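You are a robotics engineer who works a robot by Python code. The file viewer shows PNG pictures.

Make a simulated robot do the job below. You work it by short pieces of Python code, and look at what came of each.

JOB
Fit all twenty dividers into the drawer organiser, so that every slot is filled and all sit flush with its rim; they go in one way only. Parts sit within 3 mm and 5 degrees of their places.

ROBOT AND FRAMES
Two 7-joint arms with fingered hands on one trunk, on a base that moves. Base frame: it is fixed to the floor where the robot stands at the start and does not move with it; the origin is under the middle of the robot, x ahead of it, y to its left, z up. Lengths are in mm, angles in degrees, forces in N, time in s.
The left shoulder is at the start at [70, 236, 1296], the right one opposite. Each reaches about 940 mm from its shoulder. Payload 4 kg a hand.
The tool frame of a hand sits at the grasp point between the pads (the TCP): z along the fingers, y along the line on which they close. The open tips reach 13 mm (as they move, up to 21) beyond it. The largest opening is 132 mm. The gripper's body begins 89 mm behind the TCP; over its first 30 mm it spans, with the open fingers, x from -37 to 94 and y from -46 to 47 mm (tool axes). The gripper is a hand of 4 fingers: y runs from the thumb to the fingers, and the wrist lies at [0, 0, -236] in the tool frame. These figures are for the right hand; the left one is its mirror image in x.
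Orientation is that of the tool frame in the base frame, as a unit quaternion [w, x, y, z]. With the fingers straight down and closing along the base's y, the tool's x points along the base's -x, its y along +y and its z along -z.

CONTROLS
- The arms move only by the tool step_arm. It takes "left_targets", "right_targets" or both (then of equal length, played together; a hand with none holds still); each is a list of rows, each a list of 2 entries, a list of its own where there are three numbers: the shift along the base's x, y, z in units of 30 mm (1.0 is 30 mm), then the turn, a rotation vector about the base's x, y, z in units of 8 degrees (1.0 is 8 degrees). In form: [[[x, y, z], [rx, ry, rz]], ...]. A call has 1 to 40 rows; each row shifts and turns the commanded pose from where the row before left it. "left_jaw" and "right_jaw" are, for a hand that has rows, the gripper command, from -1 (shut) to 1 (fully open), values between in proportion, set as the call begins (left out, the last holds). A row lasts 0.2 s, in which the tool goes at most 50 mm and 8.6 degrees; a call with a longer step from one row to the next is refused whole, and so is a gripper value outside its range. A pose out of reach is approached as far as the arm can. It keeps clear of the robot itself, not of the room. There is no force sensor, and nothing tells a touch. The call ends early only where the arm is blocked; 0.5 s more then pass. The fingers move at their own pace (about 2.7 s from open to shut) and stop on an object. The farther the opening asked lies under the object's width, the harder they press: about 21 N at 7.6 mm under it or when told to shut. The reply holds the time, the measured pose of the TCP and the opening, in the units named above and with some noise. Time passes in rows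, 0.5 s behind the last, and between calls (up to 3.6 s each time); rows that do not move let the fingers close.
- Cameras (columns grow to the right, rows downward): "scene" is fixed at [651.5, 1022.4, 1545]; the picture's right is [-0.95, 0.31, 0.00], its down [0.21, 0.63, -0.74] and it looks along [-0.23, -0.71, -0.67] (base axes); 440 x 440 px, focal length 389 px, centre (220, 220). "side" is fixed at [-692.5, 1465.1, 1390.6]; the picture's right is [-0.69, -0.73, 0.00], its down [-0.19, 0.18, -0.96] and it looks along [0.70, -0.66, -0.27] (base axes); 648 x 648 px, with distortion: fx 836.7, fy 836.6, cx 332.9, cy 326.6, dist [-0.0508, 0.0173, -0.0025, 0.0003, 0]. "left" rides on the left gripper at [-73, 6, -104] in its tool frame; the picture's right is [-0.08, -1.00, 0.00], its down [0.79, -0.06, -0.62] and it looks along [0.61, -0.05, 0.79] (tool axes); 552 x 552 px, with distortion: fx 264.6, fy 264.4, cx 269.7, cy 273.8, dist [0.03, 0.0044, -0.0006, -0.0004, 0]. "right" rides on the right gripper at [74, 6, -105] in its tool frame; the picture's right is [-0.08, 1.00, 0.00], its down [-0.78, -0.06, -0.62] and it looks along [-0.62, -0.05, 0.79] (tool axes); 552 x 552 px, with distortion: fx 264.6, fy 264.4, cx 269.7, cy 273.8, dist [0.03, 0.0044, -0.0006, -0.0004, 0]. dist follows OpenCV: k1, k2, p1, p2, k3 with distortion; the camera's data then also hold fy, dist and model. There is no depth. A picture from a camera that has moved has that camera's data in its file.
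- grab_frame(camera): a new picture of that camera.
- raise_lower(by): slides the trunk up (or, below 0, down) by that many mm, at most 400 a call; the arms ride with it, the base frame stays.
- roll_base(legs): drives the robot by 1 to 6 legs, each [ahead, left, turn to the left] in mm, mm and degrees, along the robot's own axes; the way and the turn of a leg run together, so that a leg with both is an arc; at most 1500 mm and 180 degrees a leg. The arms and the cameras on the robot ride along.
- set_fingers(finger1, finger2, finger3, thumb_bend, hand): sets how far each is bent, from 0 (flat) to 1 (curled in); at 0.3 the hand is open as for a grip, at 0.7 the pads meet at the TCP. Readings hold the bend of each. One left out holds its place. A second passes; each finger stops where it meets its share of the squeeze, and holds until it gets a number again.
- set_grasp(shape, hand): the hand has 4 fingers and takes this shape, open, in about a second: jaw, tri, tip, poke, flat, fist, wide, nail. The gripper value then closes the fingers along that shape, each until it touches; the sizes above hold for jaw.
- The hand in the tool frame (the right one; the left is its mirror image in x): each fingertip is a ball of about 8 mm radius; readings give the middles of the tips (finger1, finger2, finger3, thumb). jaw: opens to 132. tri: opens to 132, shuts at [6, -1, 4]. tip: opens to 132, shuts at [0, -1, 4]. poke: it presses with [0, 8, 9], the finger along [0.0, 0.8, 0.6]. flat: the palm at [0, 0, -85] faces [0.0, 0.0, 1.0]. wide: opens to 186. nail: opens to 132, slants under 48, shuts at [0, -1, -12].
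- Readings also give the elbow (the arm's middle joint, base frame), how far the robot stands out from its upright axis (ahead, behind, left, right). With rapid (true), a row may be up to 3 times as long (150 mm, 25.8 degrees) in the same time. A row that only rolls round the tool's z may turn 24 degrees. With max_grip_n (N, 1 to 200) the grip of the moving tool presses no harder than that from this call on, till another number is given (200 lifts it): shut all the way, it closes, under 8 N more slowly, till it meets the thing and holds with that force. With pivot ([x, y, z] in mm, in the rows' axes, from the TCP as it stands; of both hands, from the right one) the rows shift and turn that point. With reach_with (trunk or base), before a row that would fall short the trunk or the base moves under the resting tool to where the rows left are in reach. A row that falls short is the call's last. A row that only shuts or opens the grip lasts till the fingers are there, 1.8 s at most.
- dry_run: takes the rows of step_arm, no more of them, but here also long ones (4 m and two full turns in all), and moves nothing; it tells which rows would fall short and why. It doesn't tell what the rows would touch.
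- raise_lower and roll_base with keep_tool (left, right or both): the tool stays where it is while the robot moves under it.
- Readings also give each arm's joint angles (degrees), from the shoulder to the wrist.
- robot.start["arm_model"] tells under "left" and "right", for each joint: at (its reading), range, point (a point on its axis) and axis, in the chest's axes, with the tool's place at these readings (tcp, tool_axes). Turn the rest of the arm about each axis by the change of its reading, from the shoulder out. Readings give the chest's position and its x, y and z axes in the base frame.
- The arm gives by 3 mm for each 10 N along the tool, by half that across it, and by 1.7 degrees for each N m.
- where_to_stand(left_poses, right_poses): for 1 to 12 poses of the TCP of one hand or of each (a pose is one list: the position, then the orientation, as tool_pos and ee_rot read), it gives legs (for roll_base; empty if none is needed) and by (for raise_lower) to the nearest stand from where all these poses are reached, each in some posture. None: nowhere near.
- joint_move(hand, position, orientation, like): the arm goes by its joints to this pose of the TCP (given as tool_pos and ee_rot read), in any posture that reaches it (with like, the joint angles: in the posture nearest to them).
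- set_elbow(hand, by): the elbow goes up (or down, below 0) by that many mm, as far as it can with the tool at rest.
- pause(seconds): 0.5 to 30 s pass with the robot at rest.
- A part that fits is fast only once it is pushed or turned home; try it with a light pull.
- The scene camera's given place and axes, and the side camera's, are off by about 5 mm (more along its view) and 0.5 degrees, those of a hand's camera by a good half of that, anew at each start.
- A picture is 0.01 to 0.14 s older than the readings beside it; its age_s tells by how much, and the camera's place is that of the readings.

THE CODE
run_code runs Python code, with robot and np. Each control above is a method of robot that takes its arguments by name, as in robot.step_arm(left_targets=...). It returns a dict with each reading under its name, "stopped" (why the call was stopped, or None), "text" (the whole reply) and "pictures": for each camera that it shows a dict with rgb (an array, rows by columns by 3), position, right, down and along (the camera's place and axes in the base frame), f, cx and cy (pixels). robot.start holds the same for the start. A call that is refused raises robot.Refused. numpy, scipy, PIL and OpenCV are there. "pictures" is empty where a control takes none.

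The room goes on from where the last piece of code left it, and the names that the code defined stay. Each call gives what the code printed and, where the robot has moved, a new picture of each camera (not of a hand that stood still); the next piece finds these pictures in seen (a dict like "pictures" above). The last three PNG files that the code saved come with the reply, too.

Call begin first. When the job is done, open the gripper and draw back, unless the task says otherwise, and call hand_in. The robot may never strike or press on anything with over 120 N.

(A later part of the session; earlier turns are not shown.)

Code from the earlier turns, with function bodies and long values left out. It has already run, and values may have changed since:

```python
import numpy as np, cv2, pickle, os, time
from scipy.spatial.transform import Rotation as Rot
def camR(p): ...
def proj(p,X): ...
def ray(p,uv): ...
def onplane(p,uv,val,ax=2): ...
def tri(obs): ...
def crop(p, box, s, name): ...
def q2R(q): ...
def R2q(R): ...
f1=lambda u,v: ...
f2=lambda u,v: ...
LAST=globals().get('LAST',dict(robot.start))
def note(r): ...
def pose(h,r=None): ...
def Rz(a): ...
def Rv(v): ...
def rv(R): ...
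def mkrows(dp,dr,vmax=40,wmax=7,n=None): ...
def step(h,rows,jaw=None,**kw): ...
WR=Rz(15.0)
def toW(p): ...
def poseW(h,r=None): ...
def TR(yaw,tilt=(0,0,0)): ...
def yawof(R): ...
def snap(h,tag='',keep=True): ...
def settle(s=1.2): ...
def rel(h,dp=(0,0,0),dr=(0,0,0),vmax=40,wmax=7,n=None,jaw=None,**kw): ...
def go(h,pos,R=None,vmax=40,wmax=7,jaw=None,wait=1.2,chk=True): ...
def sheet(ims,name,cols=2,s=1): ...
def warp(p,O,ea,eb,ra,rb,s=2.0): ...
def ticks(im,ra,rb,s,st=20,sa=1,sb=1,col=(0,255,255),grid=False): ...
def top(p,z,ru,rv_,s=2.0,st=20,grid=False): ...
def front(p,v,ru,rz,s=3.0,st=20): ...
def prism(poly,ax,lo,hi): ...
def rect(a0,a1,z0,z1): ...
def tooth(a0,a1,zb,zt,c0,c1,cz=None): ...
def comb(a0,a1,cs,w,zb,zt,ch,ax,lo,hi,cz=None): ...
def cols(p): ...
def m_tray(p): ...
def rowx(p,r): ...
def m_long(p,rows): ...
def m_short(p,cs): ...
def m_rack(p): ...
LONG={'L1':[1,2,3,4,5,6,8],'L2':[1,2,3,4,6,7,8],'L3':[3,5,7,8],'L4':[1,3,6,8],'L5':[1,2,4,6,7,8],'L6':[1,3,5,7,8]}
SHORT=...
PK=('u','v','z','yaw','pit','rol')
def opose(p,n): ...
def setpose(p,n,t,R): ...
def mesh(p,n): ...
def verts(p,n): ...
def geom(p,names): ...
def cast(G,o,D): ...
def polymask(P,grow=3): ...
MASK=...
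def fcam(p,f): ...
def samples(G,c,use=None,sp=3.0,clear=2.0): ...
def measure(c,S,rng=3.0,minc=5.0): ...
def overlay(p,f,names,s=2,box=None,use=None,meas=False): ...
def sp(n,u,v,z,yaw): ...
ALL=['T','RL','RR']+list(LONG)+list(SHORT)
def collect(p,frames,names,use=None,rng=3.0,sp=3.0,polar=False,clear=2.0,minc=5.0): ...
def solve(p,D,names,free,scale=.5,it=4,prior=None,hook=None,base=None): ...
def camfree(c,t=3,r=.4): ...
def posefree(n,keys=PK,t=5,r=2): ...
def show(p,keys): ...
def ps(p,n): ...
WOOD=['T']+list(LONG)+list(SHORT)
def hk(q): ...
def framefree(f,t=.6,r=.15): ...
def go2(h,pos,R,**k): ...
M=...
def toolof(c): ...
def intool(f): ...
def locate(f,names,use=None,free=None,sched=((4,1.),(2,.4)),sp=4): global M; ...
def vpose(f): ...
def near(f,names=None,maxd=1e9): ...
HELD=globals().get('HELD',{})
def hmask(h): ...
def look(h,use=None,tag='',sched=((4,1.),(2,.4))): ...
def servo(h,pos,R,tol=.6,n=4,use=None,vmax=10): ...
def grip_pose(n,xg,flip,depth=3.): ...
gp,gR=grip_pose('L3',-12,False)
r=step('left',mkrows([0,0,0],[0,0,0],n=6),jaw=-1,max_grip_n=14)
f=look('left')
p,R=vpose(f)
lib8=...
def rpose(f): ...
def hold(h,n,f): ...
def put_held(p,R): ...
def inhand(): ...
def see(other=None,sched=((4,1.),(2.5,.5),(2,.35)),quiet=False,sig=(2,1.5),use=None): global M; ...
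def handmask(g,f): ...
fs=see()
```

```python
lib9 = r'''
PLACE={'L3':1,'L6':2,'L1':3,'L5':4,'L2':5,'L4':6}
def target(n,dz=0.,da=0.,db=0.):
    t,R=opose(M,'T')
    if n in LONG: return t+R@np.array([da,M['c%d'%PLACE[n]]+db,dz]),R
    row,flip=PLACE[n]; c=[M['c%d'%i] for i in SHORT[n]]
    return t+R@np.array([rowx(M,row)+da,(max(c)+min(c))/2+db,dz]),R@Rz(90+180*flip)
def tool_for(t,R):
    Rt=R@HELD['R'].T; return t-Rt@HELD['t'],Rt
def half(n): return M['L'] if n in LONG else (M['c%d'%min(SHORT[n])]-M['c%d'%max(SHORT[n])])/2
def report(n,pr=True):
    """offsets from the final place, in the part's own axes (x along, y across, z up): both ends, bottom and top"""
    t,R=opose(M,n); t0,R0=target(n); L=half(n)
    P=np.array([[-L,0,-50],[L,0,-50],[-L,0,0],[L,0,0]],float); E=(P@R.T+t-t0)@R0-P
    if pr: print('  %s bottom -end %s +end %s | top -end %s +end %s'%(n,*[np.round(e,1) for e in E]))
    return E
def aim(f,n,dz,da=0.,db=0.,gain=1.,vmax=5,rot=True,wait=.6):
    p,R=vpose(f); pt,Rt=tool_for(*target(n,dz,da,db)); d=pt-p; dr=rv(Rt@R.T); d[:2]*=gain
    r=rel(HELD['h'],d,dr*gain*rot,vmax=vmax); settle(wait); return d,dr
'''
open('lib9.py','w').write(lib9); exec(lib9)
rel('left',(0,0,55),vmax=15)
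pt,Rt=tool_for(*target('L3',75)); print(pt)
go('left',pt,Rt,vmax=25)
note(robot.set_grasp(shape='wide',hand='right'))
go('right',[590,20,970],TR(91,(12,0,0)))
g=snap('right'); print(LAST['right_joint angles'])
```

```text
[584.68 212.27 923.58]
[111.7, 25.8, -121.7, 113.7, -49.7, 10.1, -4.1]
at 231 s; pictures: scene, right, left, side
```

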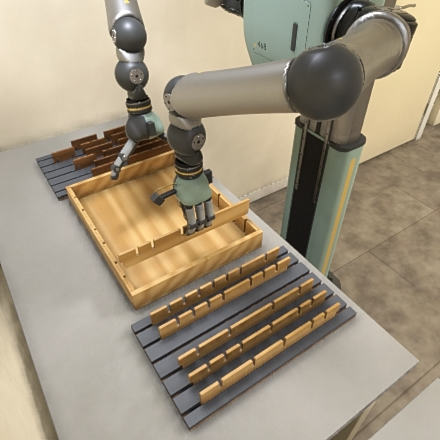

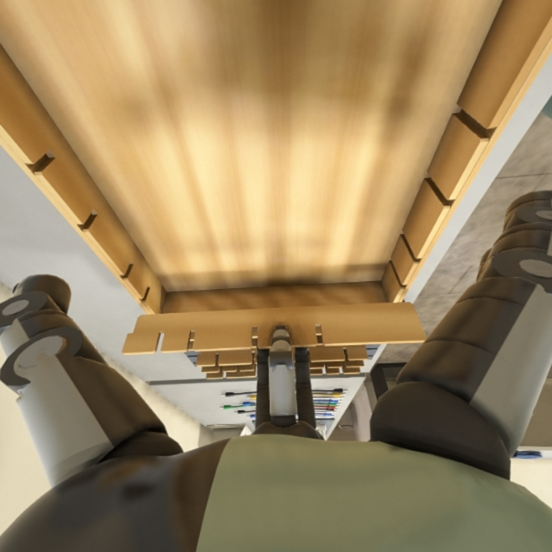

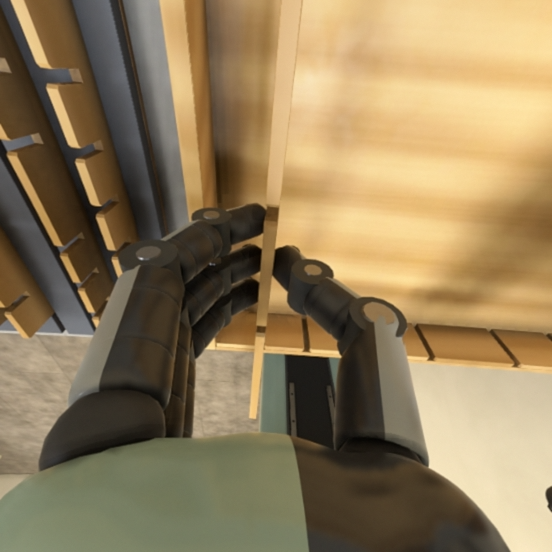

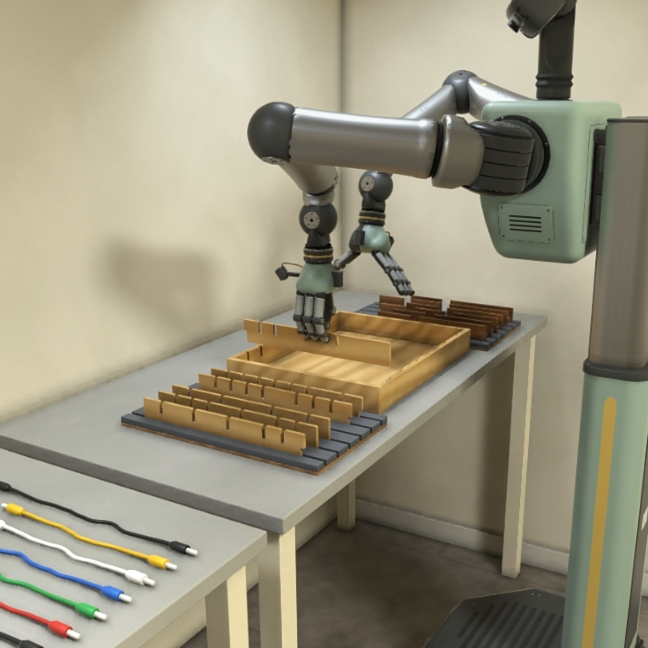

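```python
MASK['right_wide']=polymask([[(0,280),(25,272),(62,275),(73,295),(70,318),(130,370),(180,450),(250,434),(368,440),(372,405),(405,365),(475,280),(480,255),(500,232),(505,200),(535,188),(552,188),(552,552),(0,552)]],2)
lib10 = r'''
def hmask(h):
    if LAST[h+'_shape']=='wide': return MASK[h+'_wide']
    return MASK[h+'_open'] if LAST[h+'_grip_width']>100 else MASK[h+'_near']
def see(other=None,quiet=False,sig=(2,1.5),use=None,extra=None,r0=4):
    global M
    h,n=HELD['h'],HELD['n']; f=snap(h,'held '+n); f['mask']=hmask(h); put_held(*rpose(f))
    st=use or [k for k in WOOD if k!=n]; inf=locate(f,ALL,use=st,sched=((4,1.),(2.5,.5))); put_held(*vpose(f)); fs=[f]
    if other:
        g=snap(other,'watch '+n); g['mask']=hmask(other)|handmask(g,f); i2=locate(g,ALL,use=st,sched=((4,1.),(2.5,.5))); fs.append(g)
    fre=posefree(n,PK,*sig); base={k:M[k] for k in fre}
    D=collect(M,fs,ALL,use=[n],rng=r0,sp=2.5,clear=1.5); M,i3=solve(M,D,ALL,fre,1.,3,base=base)
    for x in fs: fre.update(framefree(x,1,.15)); base.update({k:0 for k in framefree(x)})
    fre.update(extra or {})
    for rng,sc in((2.5,.5),(2,.35)):
        D=collect(M,fs,ALL,use=[n],rng=rng,sp=2.5,clear=1.5); k=len(D); D+=collect(M,fs,ALL,use=st,rng=2,sp=3.5)
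        M,i3=solve(M,D,ALL,fre,sc,2,base=base)
    hold(h,n,f); f['piece']=opose(M,n); f['fit']=[(len(S['r']),round(float(np.median(np.abs(S['r']))),2)) for S in D]; f['sd']=np.array([i3['sd'][n+'.'+k] for k in PK])
    if not quiet: print(' see',f['fit'],'inhand',inhand(),'sd',f['sd'])
    return fs
'''
open('lib10.py','w').write(lib10); exec(lib10)
t0=time.time(); fs=see('right'); report('L3'); print(time.time()-t0)
print(aim(fs[0],'L3',56)); fs=see('right',extra={'lug':1,'L':.5,'h':.5}); report('L3'); show(M,['lug','L','h'])
print(aim(fs[0],'L3',56)); fs=see('right'); report('L3')
overlay(M,fs[1],ALL,4,box=(100,210,460,400)).save('a.png'); overlay(M,fs[0],ALL,4,box=(170,270,400,450)).save('b.png')
```

```text
see [(314, 0.17), (325, 0.11), (555, 0.17), (592, 0.16)] inhand [-12.31   0.19  -4.67   2.36  -0.31   0.46] sd [0.25 0.13 0.16 0.04 0.08 0.38]
  L3 bottom -end [ 0.2  2.9 72.8] +end [ 0.2  0.7 73.7] | top -end [ 0.1  4.3 72.8] +end [ 0.1  2.1 73.7]
3.334918260574341
(array([ -0.06,  -3.16, -17.19]), array([1.61, 0.17, 0.36]))
 see [(316, 0.13), (314, 0.09), (543, 0.17), (583, 0.16)] inhand [-12.22   0.22  -4.58   2.7   -0.32   0.46] sd [0.25 0.12 0.17 0.04 0.08 0.53]
  L3 bottom -end [ 0.4 -1.2 55.7] +end [ 0.4 -1.5 54.7] | top -end [ 0.6 -0.9 55.7] +end [ 0.6 -1.2 54.7]
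lug=6.06 L=175.05 h=50.20
(array([-0.59,  1.08,  0.79]), array([ 0.3 , -0.15,  0.05]))
 see [(316, 0.13), (315, 0.09), (552, 0.16), (585, 0.16)] inhand [-12.22   0.22  -4.6    2.65  -0.35   0.47] sd [0.24 0.12 0.16 0.04 0.08 0.33]
  L3 bottom -end [ 0.2 -1.3 56.6] +end [ 0.2 -1.6 55.7] | top -end [ 0.4 -1.1 56.6] +end [ 0.4 -1.4 55.7]
at 234 s; pictures: scene, left, side, a.png, b.png
```

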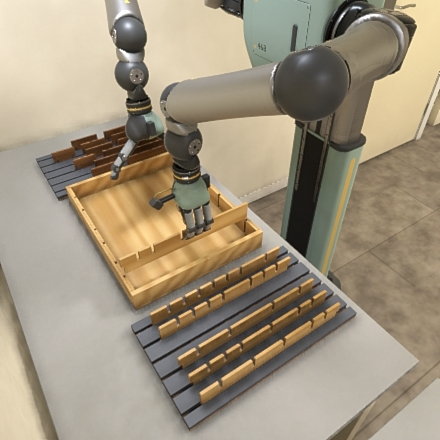

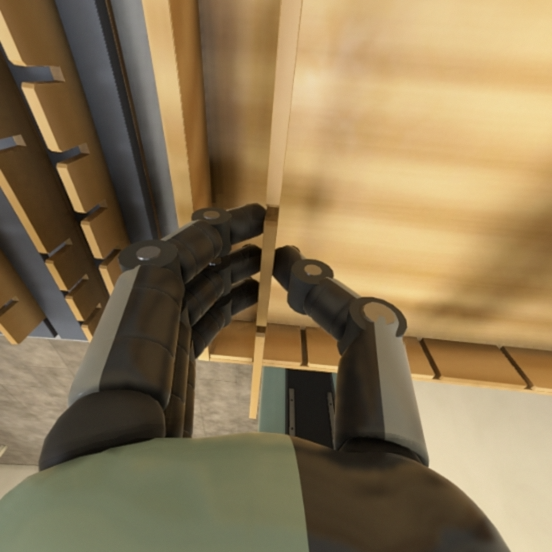

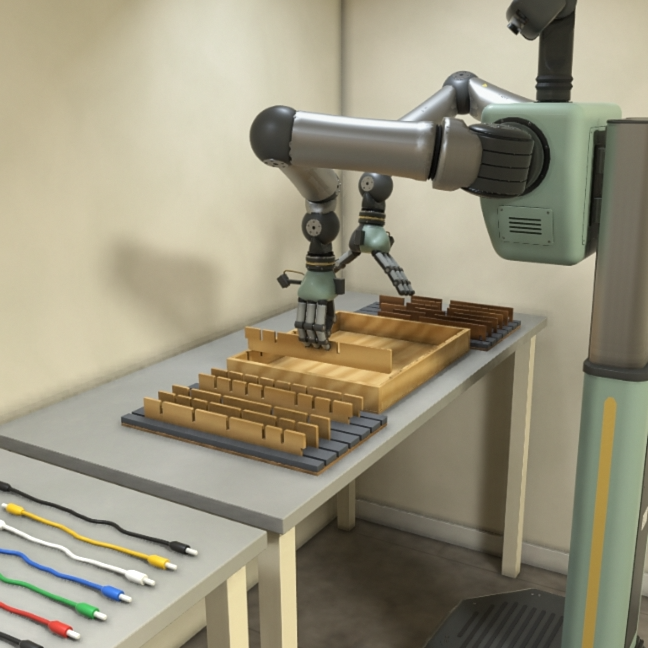

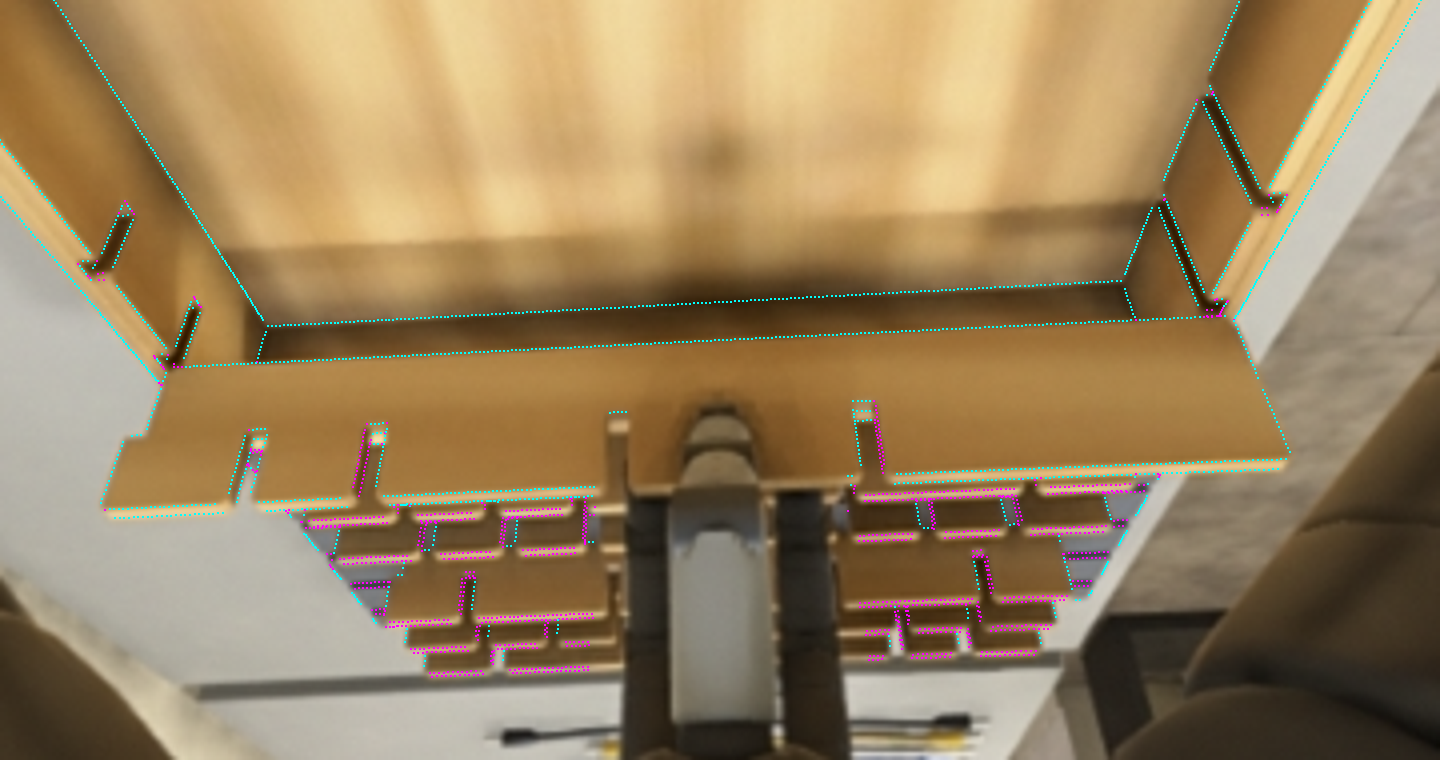

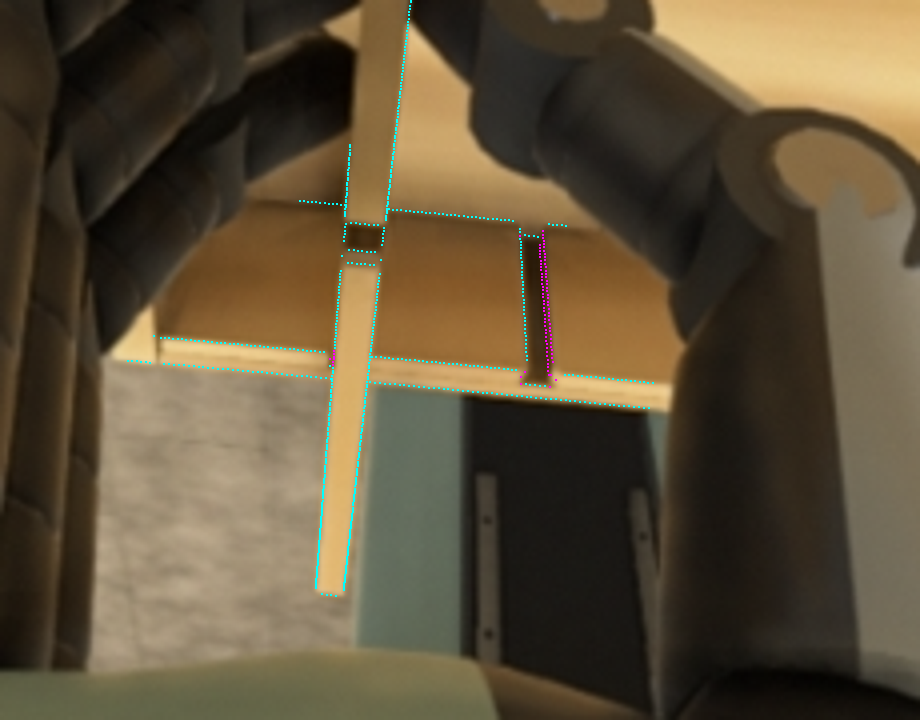

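```python
rel('left',(0,0,8)); settle(.5)
def qlook():
    f=snap(HELD['h'],'q'); f['mask']=hmask(HELD['h']); put_held(*rpose(f)); locate(f,ALL,use=[k for k in WOOD if k!=HELD['n']]); put_held(*vpose(f)); return f
p0,R0=vpose(qlook()); c=np.zeros(3)
for d in [(0,0,0),(0,.5,0),(0,.5,0),(0,.5,0),(0,.5,0),(0,.5,0),(0,.5,0),(0,-.5,0),(0,-.5,0),(0,-.5,0),(0,-.5,0),(0,0,-3),(0,0,-3),(0,0,6),(0,0,-3),(0,0,-3),(0,0,6),(.5,0,0),(.5,0,0),(.5,0,0),(-.5,0,0),(-.5,0,0),(-.5,0,0),(0,0,0),(0,0,0)]:
    c+=d; rel('left',d); settle(.5); p,R=vpose(qlook()); print(d,c,'err',p-p0-c,rv(R@R0.T),LAST['left_joint angles'])
```

```text
(0, 0, 0) [0. 0. 0.] err [-0.01 -0.04 -0.01] [ 0.    0.   -0.01] [99.9, 28.4, -114.9, 110.4, -70.6, 1.3, -98.4]
(0, 0.5, 0) [0.  0.5 0. ] err [ 0.28  0.16 -0.04] [-0.   -0.    0.01] [100.0, 28.5, -114.9, 110.4, -70.6, 1.3, -98.6]
(0, 0.5, 0) [0. 1. 0.] err [-0.38  1.02 -0.12] [-0.02  0.02  0.  ] [100.0, 28.7, -114.9, 110.6, -70.6, 1.2, -98.6]
(0, 0.5, 0) [0.  1.5 0. ] err [ 0.19 -0.34 -0.19] [ 0.    0.02 -0.  ] [100.0, 28.5, -114.9, 110.4, -70.6, 1.3, -98.6]
(0, 0.5, 0) [0. 2. 0.] err [-0.36  0.38 -0.17] [-0.01  0.01  0.01] [100.0, 28.7, -115.0, 110.6, -70.6, 1.2, -98.6]
(0, 0.5, 0) [0.  2.5 0. ] err [-0.01  0.56 -0.17] [-0.01  0.02  0.01] [100.0, 28.8, -115.0, 110.6, -70.6, 1.2, -98.8]
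(0, 0.5, 0) [0. 3. 0.] err [-0.06  0.07 -0.18] [-0.01  0.01  0.01] [100.0, 28.8, -115.0, 110.6, -70.6, 1.2, -98.8]
(0, -0.5, 0) [0.  2.5 0. ] err [-0.38  0.39  0.79] [-0.01  0.01  0.01] [100.1, 28.9, -114.9, 110.7, -70.7, 1.3, -98.7]
(0, -0.5, 0) [0. 2. 0.] err [0.13 0.17 0.74] [ 0.    0.01 -0.  ] [100.1, 28.7, -114.9, 110.5, -70.7, 1.3, -98.7]
(0, -0.5, 0) [0.  1.5 0. ] err [-0.4   0.37  0.72] [0.   0.01 0.01] [100.0, 28.7, -114.9, 110.6, -70.7, 1.3, -98.6]
(0, -0.5, 0) [0. 1. 0.] err [-0.28 -0.44  0.67] [ 0.    0.02 -0.  ] [100.0, 28.5, -114.8, 110.5, -70.7, 1.3, -98.5]
(0, 0, -3) [ 0.  1. -3.] err [-0.62 -0.69  0.75] [-0.01 -0.01 -0.01] [99.7, 28.4, -114.9, 110.4, -70.5, 1.0, -98.5]
(0, 0, -3) [ 0.  1. -6.] err [-0.37  0.    0.67] [-0. -0.  0.] [99.3, 28.4, -115.1, 110.1, -70.3, 0.7, -98.7]
(0, 0, 6) [0. 1. 0.] err [-0.6  -0.17 -0.37] [0.01 0.01 0.01] [99.8, 28.6, -114.8, 110.5, -70.7, 1.1, -98.5]
(0, 0, -3) [ 0.  1. -3.] err [-0.68  0.32 -0.06] [-0.    0.02 -0.01] [99.5, 28.5, -114.9, 110.4, -70.5, 0.9, -98.6]
(0, 0, -3) [ 0.  1. -6.] err [-0.98  0.05 -0.05] [ 0.01  0.01 -0.01] [99.2, 28.5, -115.1, 110.2, -70.3, 0.5, -98.7]
(0, 0, 6) [0. 1. 0.] err [ 0.03  0.89 -0.33] [-0.01  0.02  0.02] [99.8, 28.7, -114.7, 110.5, -70.8, 1.1, -98.7]
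(0.5, 0, 0) [0.5 1.  0. ] err [0.04 0.14 0.62] [0.   0.02 0.  ] [99.9, 28.6, -114.7, 110.4, -70.9, 1.3, -98.7]
(0.5, 0, 0) [1. 1. 0.] err [-0.21  0.84 -0.39] [-0.01  0.02  0.01] [99.8, 28.7, -114.7, 110.3, -70.8, 1.2, -98.8]
(0.5, 0, 0) [1.5 1.  0. ] err [-0.12  0.09 -0.41] [-0.01  0.03 -0.01] [99.8, 28.5, -114.7, 110.1, -70.8, 1.2, -98.8]
(-0.5, 0, 0) [1. 1. 0.] err [ 0.44  0.11 -0.38] [-0.01  0.02  0.  ] [99.8, 28.5, -114.7, 110.1, -70.8, 1.2, -98.8]
(-0.5, 0, 0) [0.5 1.  0. ] err [-0.18  0.55 -0.42] [-0.01  0.02  0.02] [99.8, 28.6, -114.7, 110.4, -70.8, 1.1, -98.7]
(-0.5, 0, 0) [0. 1. 0.] err [ 0.29  0.51 -0.42] [-0.01  0.02  0.01] [99.8, 28.6, -114.7, 110.4, -70.8, 1.1, -98.7]
(0, 0, 0) [0. 1. 0.] err [ 0.28  0.5  -0.42] [-0.01  0.02  0.01] [99.8, 28.6, -114.7, 110.4, -70.8, 1.1, -98.7]
(0, 0, 0) [0. 1. 0.] err [ 0.28  0.52 -0.41] [-0.01  0.01  0.01] [99.8, 28.6, -114.7, 110.4, -70.8, 1.1, -98.7]
at 259 s; pictures: scene, left, side
```

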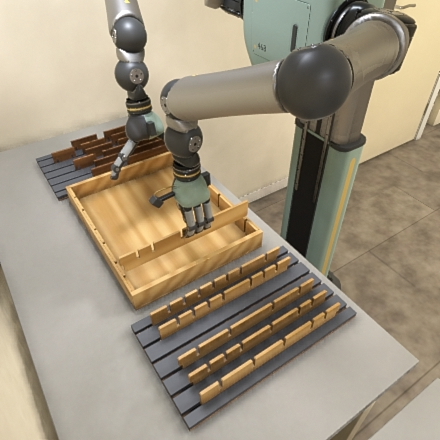

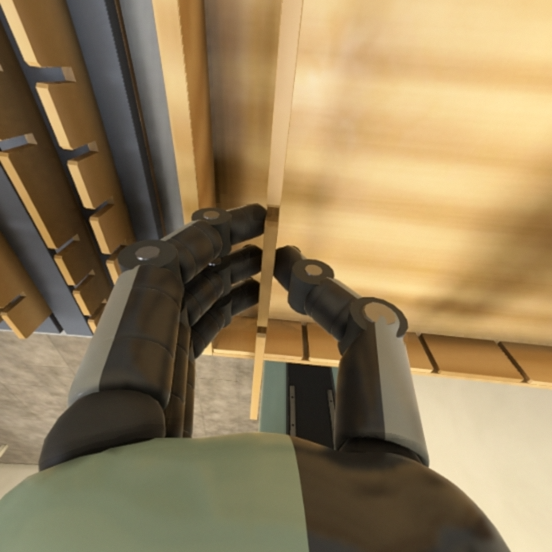

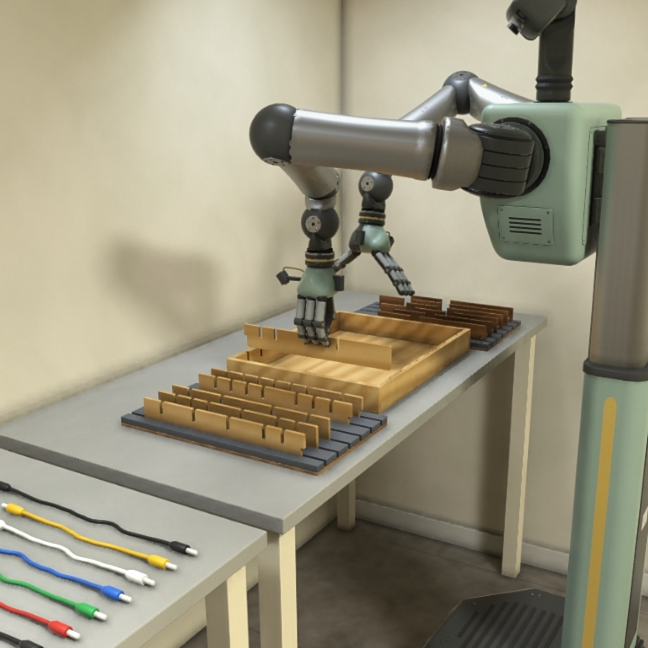

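```python
lib11 = r'''
CMD=globals().get('CMD',{'left':[np.zeros(3),np.eye(3)],'right':[np.zeros(3),np.eye(3)]})
def rel(h,dp=(0,0,0),dr=(0,0,0),vmax=40,wmax=7,n=None,jaw=None,**kw):
    rows=mkrows(WR@np.asarray(dp,float),WR@np.asarray(dr,float),vmax,wmax,n)
    for i in range(0,len(rows),40):
        r=step(h,rows[i:i+40],jaw,**kw)
        if r['stopped']: raise RuntimeError('stopped: '+str(r['stopped']))
    CMD[h]=[CMD[h][0]+np.asarray(dp,float),Rv(dr)@CMD[h][1]]
    return r
OFF=globals().get('OFF',[]); INH=globals().get('INH',[])
def learn(f,inh=True):
    p,R=vpose(f); OFF.append(p-CMD[HELD['h']][0])
    if inh: INH.append((HELD['t'].copy(),HELD['R'].copy()))
def smooth_inhand():
    if INH:
        HELD['t']=np.mean([a for a,b in INH[-4:]],0); HELD['R']=Rot.from_matrix([b for a,b in INH[-4:]]).mean().as_matrix()
def drive(f,n,dz,da=0.,db=0.,vmax=3,rot=True,wait=.6):
    h=HELD['h']; smooth_inhand(); p,R=vpose(f); pt,Rt=tool_for(*target(n,dz,da,db))
    d=pt-np.mean(OFF[-6:],0)-CMD[h][0]; dr=rv(Rt@R.T)*rot
    rel(h,d,dr,vmax=vmax); settle(wait); return d,dr
def lineup(n,other,zs,**k):
    OFF.clear(); INH.clear(); fs=see(other); report(n); learn(fs[0])
    for i,dz in enumerate(zs):
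        d,dr=drive(fs[0],n,dz,vmax=6,**k)
        if np.linalg.norm(d)>12 or np.linalg.norm(dr)>.6: OFF.clear()
        fs=see(other,quiet=i<len(zs)-1); report(n); learn(fs[0])
    return fs
'''
open('lib11.py','w').write(lib11); exec(lib11)
M['h']=50.1
fs=lineup('L3','right',[58,56,54,53])
print(drive(fs[0],'L3',44,vmax=1.5)); fs=see('right'); report('L3')
crop(fs[1],(100,210,460,400),4,'a.png')
```

```text
see [(321, 0.13), (324, 0.1), (536, 0.16), (582, 0.16)] inhand [-12.23  -0.16  -4.91   2.06  -0.21   0.34] sd [0.26 0.12 0.17 0.04 0.08 0.34]
  L3 bottom -end [ 0.3  0.1 64.4] +end [ 0.3  0.6 62.7] | top -end [ 0.5 -0.2 64.4] +end [ 0.5  0.3 62.7]
  L3 bottom -end [-0.3  0.6 57.6] +end [-0.3  1.1 59.7] | top -end [-0.6  0.2 57.6] +end [-0.6  0.7 59.7]
  L3 bottom -end [-0.6 -0.6 56.6] +end [-0.6 -0.1 55.3] | top -end [-0.4 -0.5 56.6] +end [-0.4  0.1 55.3]
  L3 bottom -end [-0.1 -1.4 54.7] +end [-0.1 -0.8 53.3] | top -end [ 0.1 -1.2 54.7] +end [ 0.1 -0.6 53.3]
 see [(311, 0.13), (311, 0.1), (545, 0.17), (577, 0.16)] inhand [-12.33  -0.16  -4.89   2.22  -0.17   0.32] sd [0.24 0.12 0.17 0.04 0.08 0.33]
  L3 bottom -end [ 0.2 -1.6 51.9] +end [ 0.2 -1.  54.4] | top -end [-0.1 -1.4 51.9] +end [-0.1 -0.8 54.4]
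(array([ 0.  ,  0.23, -9.  ]), array([ 0.12,  0.43, -0.09]))
 see [(317, 0.1), (293, 0.1), (541, 0.16), (547, 0.15)] inhand [-12.28  -0.15  -4.88   2.    -0.21   0.4 ] sd [0.25 0.11 0.18 0.04 0.08 0.34]
  L3 bottom -end [ 0.1  0.5 43.9] +end [ 0.1 -2.6 43.6] | top -end [ 0.2  0.3 43.9] +end [ 0.1 -2.8 43.6]
at 266 s; pictures: scene, left, side, a.png
```

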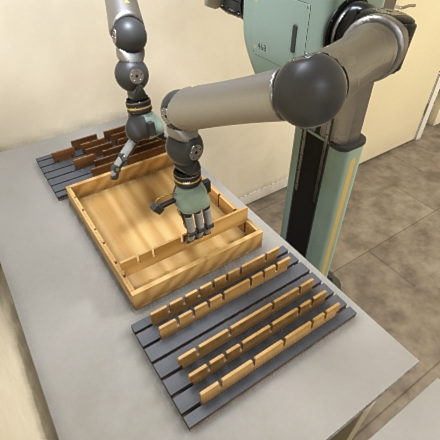

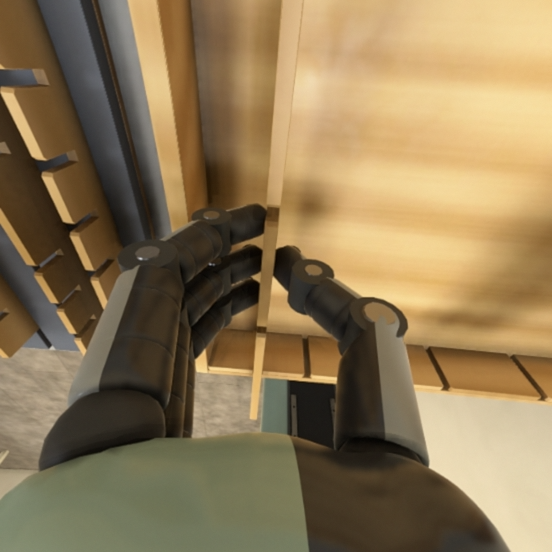

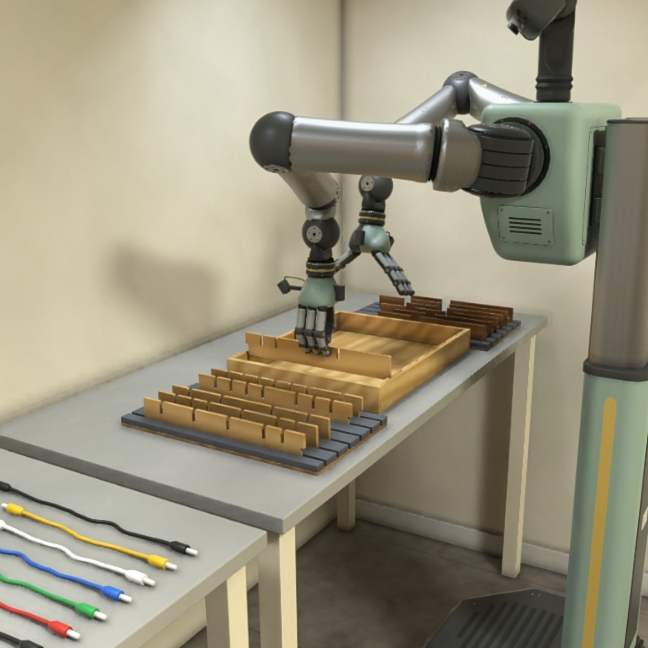

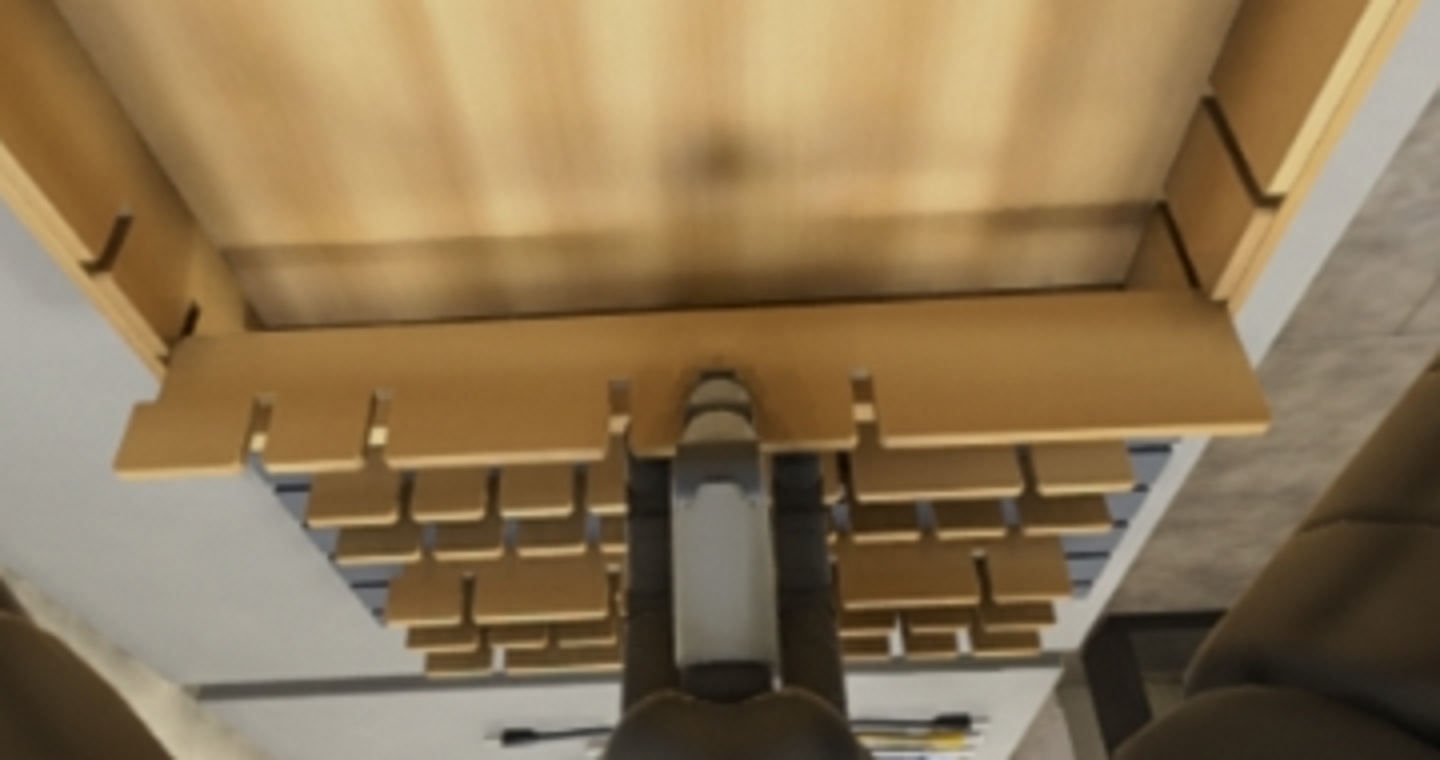

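```python
n='L3'
for i in range(6):
    E=report(n); ye=np.degrees((E[1,1]-E[0,1])/350); ce=(E[1,1]+E[0,1])/2
    if abs(ye)<.15 and abs(ce)<.5: break
    p,R=vpose(fs[0]); cr=CMD['left'][1]
    rel('left',(0,-ce*.7,-2),(0,0,-ye*.8 if abs(ye)>=.15 else 0)); settle(.6)
    fs=see('right'); print('cmd',rv(CMD['left'][1]@cr.T),'got',rv(vpose(fs[0])[1]@R.T))
```

```text
L3 bottom -end [ 0.1  0.5 43.9] +end [ 0.1 -2.6 43.6] | top -end [ 0.2  0.3 43.9] +end [ 0.1 -2.8 43.6]
 see [(316, 0.11), (260, 0.09), (538, 0.17), (523, 0.14)] inhand [-12.28  -0.15  -5.04   1.68  -0.24   0.45] sd [0.27 0.11 0.19 0.04 0.08 0.4 ]
cmd [-0.    0.    0.41] got [0.01 0.1  0.5 ]
  L3 bottom -end [-0.5  0.8 42.2] +end [-0.5  0.4 41.5] | top -end [-0.4  0.3 42.2] +end [-0.4 -0.1 41.5]
 see [(318, 0.11), (257, 0.09), (536, 0.16), (535, 0.14)] inhand [-12.36  -0.16  -4.85   1.92  -0.2    0.48] sd [0.24 0.11 0.18 0.04 0.08 0.38]
cmd [0. 0. 0.] got [-0.02 -0.07 -0.02]
  L3 bottom -end [ 0.3  0.6 39.9] +end [ 0.3 -0.1 39.4] | top -end [ 0.4  0.3 39.9] +end [ 0.4 -0.4 39.4]
at 268 s; pictures: scene, left, side
```

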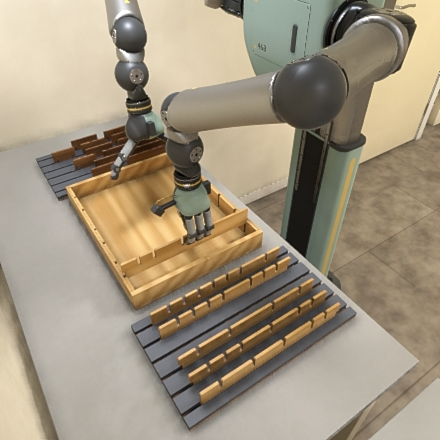

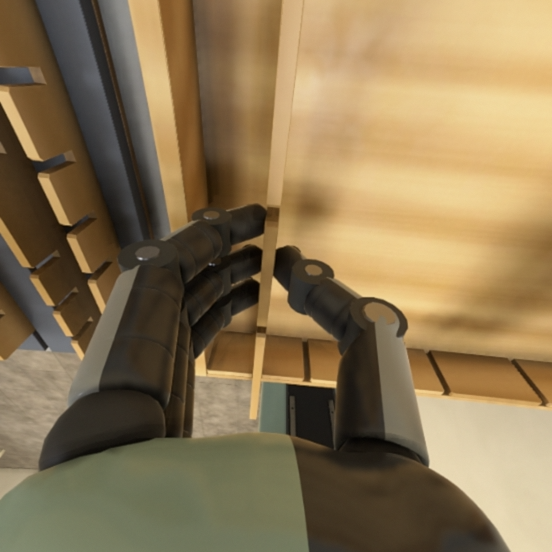

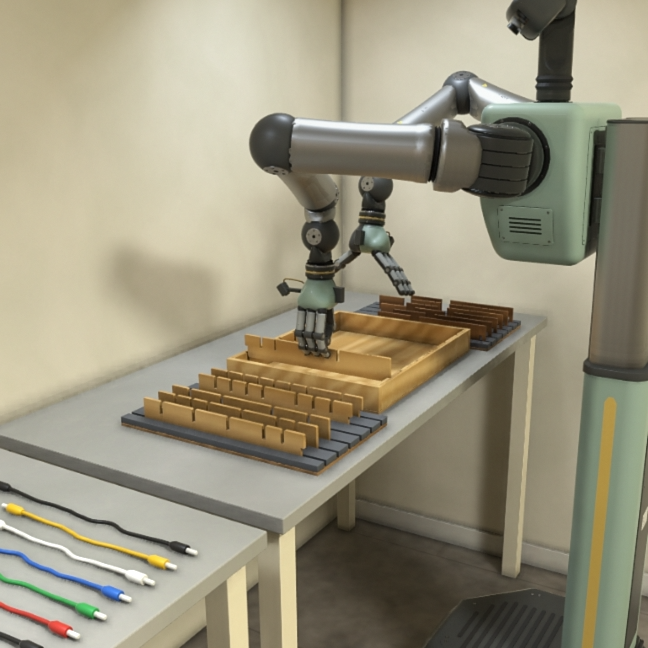

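```python
def lower(n,other,zs,vmax=1.5,fs=None):
    h=HELD['h']
    for dz in zs:
        E=report(n,False); i0=inhand(); rel(h,(0,0,dz-E[:,2].mean()),vmax=vmax); settle(.6)
        fs=see(other); E=report(n); di=inhand()-i0
        if abs(E[:,2].mean()-dz)>2.2 or abs(di[4])>.7 or abs(di[2])>1.5: print('!! resistance',di); return fs,False
    return fs,True
fs,ok=lower('L3','right',[29,19,8],vmax=2)
crop(fs[1],(100,190,460,380),4,'a.png')
```

```text
see [(319, 0.11), (276, 0.12), (533, 0.18), (544, 0.15)] inhand [-12.19  -0.16  -4.86   1.97  -0.22   0.47] sd [0.27 0.11 0.19 0.04 0.09 0.38]
  L3 bottom -end [-0.1  1.  29.4] +end [-0.1  0.5 28.7] | top -end [ 0.   0.7 29.4] +end [ 0.   0.3 28.7]
 see [(318, 0.13), (272, 0.1), (526, 0.18), (590, 0.15)] inhand [-12.33  -0.12  -5.03   2.01  -0.19   0.43] sd [0.28 0.11 0.19 0.04 0.09 0.35]
  L3 bottom -end [-0.2  0.6 19.6] +end [-0.2  0.2 18.8] | top -end [-0.1  0.4 19.6] +end [-0.1 -0.  18.8]
 see [(304, 0.15), (255, 0.12), (520, 0.19), (592, 0.15)] inhand [-12.43   0.1   -4.85   2.18   0.2    0.42] sd [0.3  0.11 0.2  0.04 0.09 0.44]
  L3 bottom -end [-0.6  0.5  9.6] +end [-0.6  0.1  6.5] | top -end [-0.1  0.4  9.6] +end [-0.1  0.   6.5]
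at 275 s; pictures: scene, left, side, a.png
```

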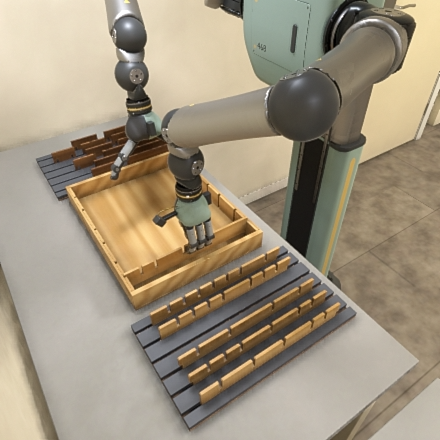

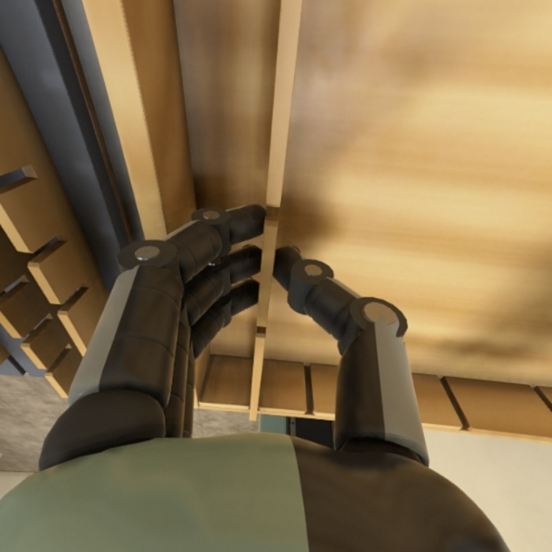

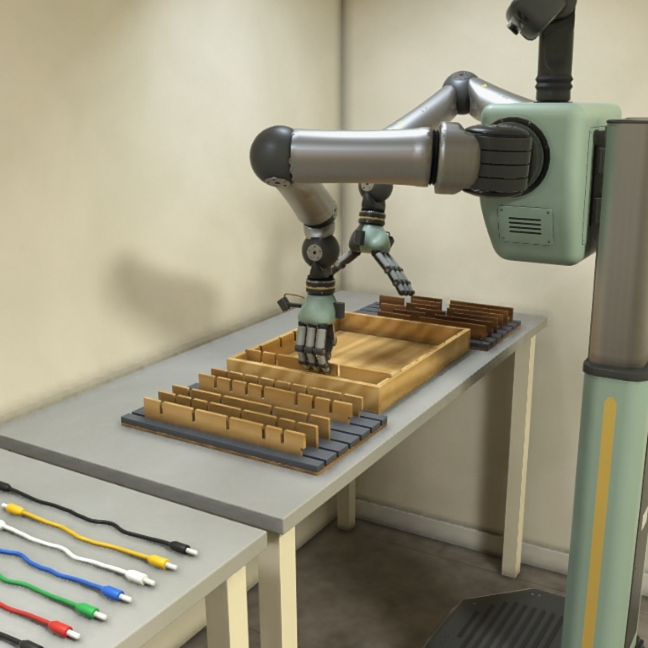

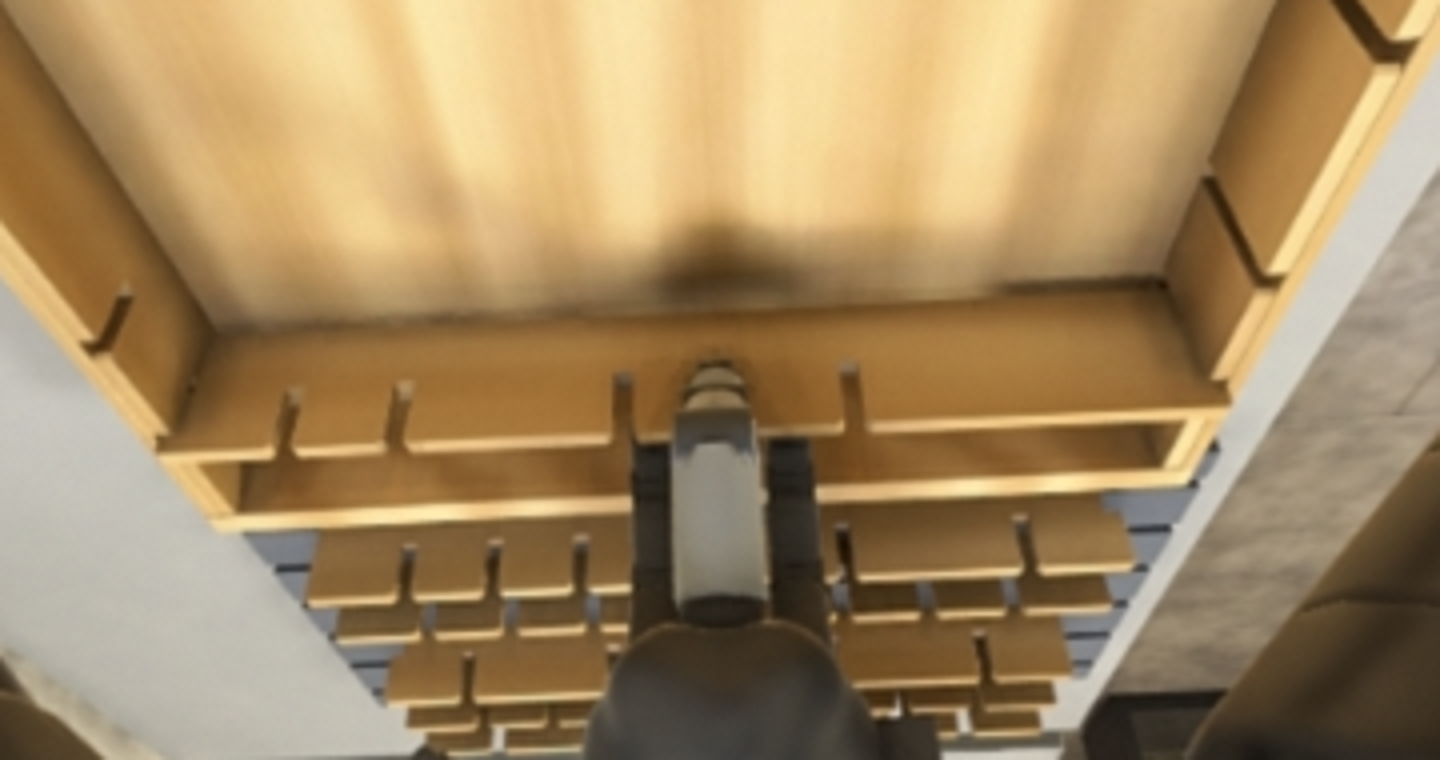

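```python
fs,ok=lower('L3','right',[0.5],vmax=2)
def release(h,jaw=-0.8,up=45):
    rel(h,n=5,jaw=jaw); settle(.5); rel(h,(0,0,15),vmax=4); rel(h,(0,0,up-15),vmax=15); settle(.6)
    n=HELD['n']; HELD.clear(); return n
def check(n,hs,keys=PK):
    global M
    fs=[]
    for h in hs:
        f=snap(h,'check '+n); f['mask']=hmask(h)
        if fs: f['mask']=f['mask']|handmask(f,fs[0])
        locate(f,ALL,use=[k for k in WOOD if k!=n]); fs.append(f)
    fre=posefree(n,keys,2,1.5); base={k:M[k] for k in fre}
    for rng,sc in((4,1),(2.5,.5),(2,.35)):
        D=collect(M,fs,ALL,use=[n],rng=rng,sp=2.5,clear=1.5); M,i3=solve(M,D,ALL,fre,sc,2,base=base)
    print(' check',[(len(S['r']),round(float(np.median(np.abs(S['r']))),2)) for S in D]); report(n); return fs
release('left'); fs=check('L3',['left','right'])
crop(fs[1],(100,190,460,380),4,'a.png')
```

```text
see [(293, 0.16), (251, 0.1), (505, 0.2), (602, 0.15)] inhand [-12.36   0.14  -4.94   2.16  -0.21   0.43] sd [0.3  0.12 0.2  0.05 0.09 0.37]
  L3 bottom -end [0.4 0.3 0.4] +end [ 0.4 -0.2  0.2] | top -end [0.4 0.2 0.4] +end [ 0.4 -0.3  0.2]
 check [(240, 0.19), (282, 0.09)]
  L3 bottom -end [0.3 0.3 0.3] +end [0.3 0.3 0.1] | top -end [ 0.3 -0.3  0.3] +end [ 0.3 -0.3  0.1]
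at 281 s; pictures: scene, left, side, a.png
```

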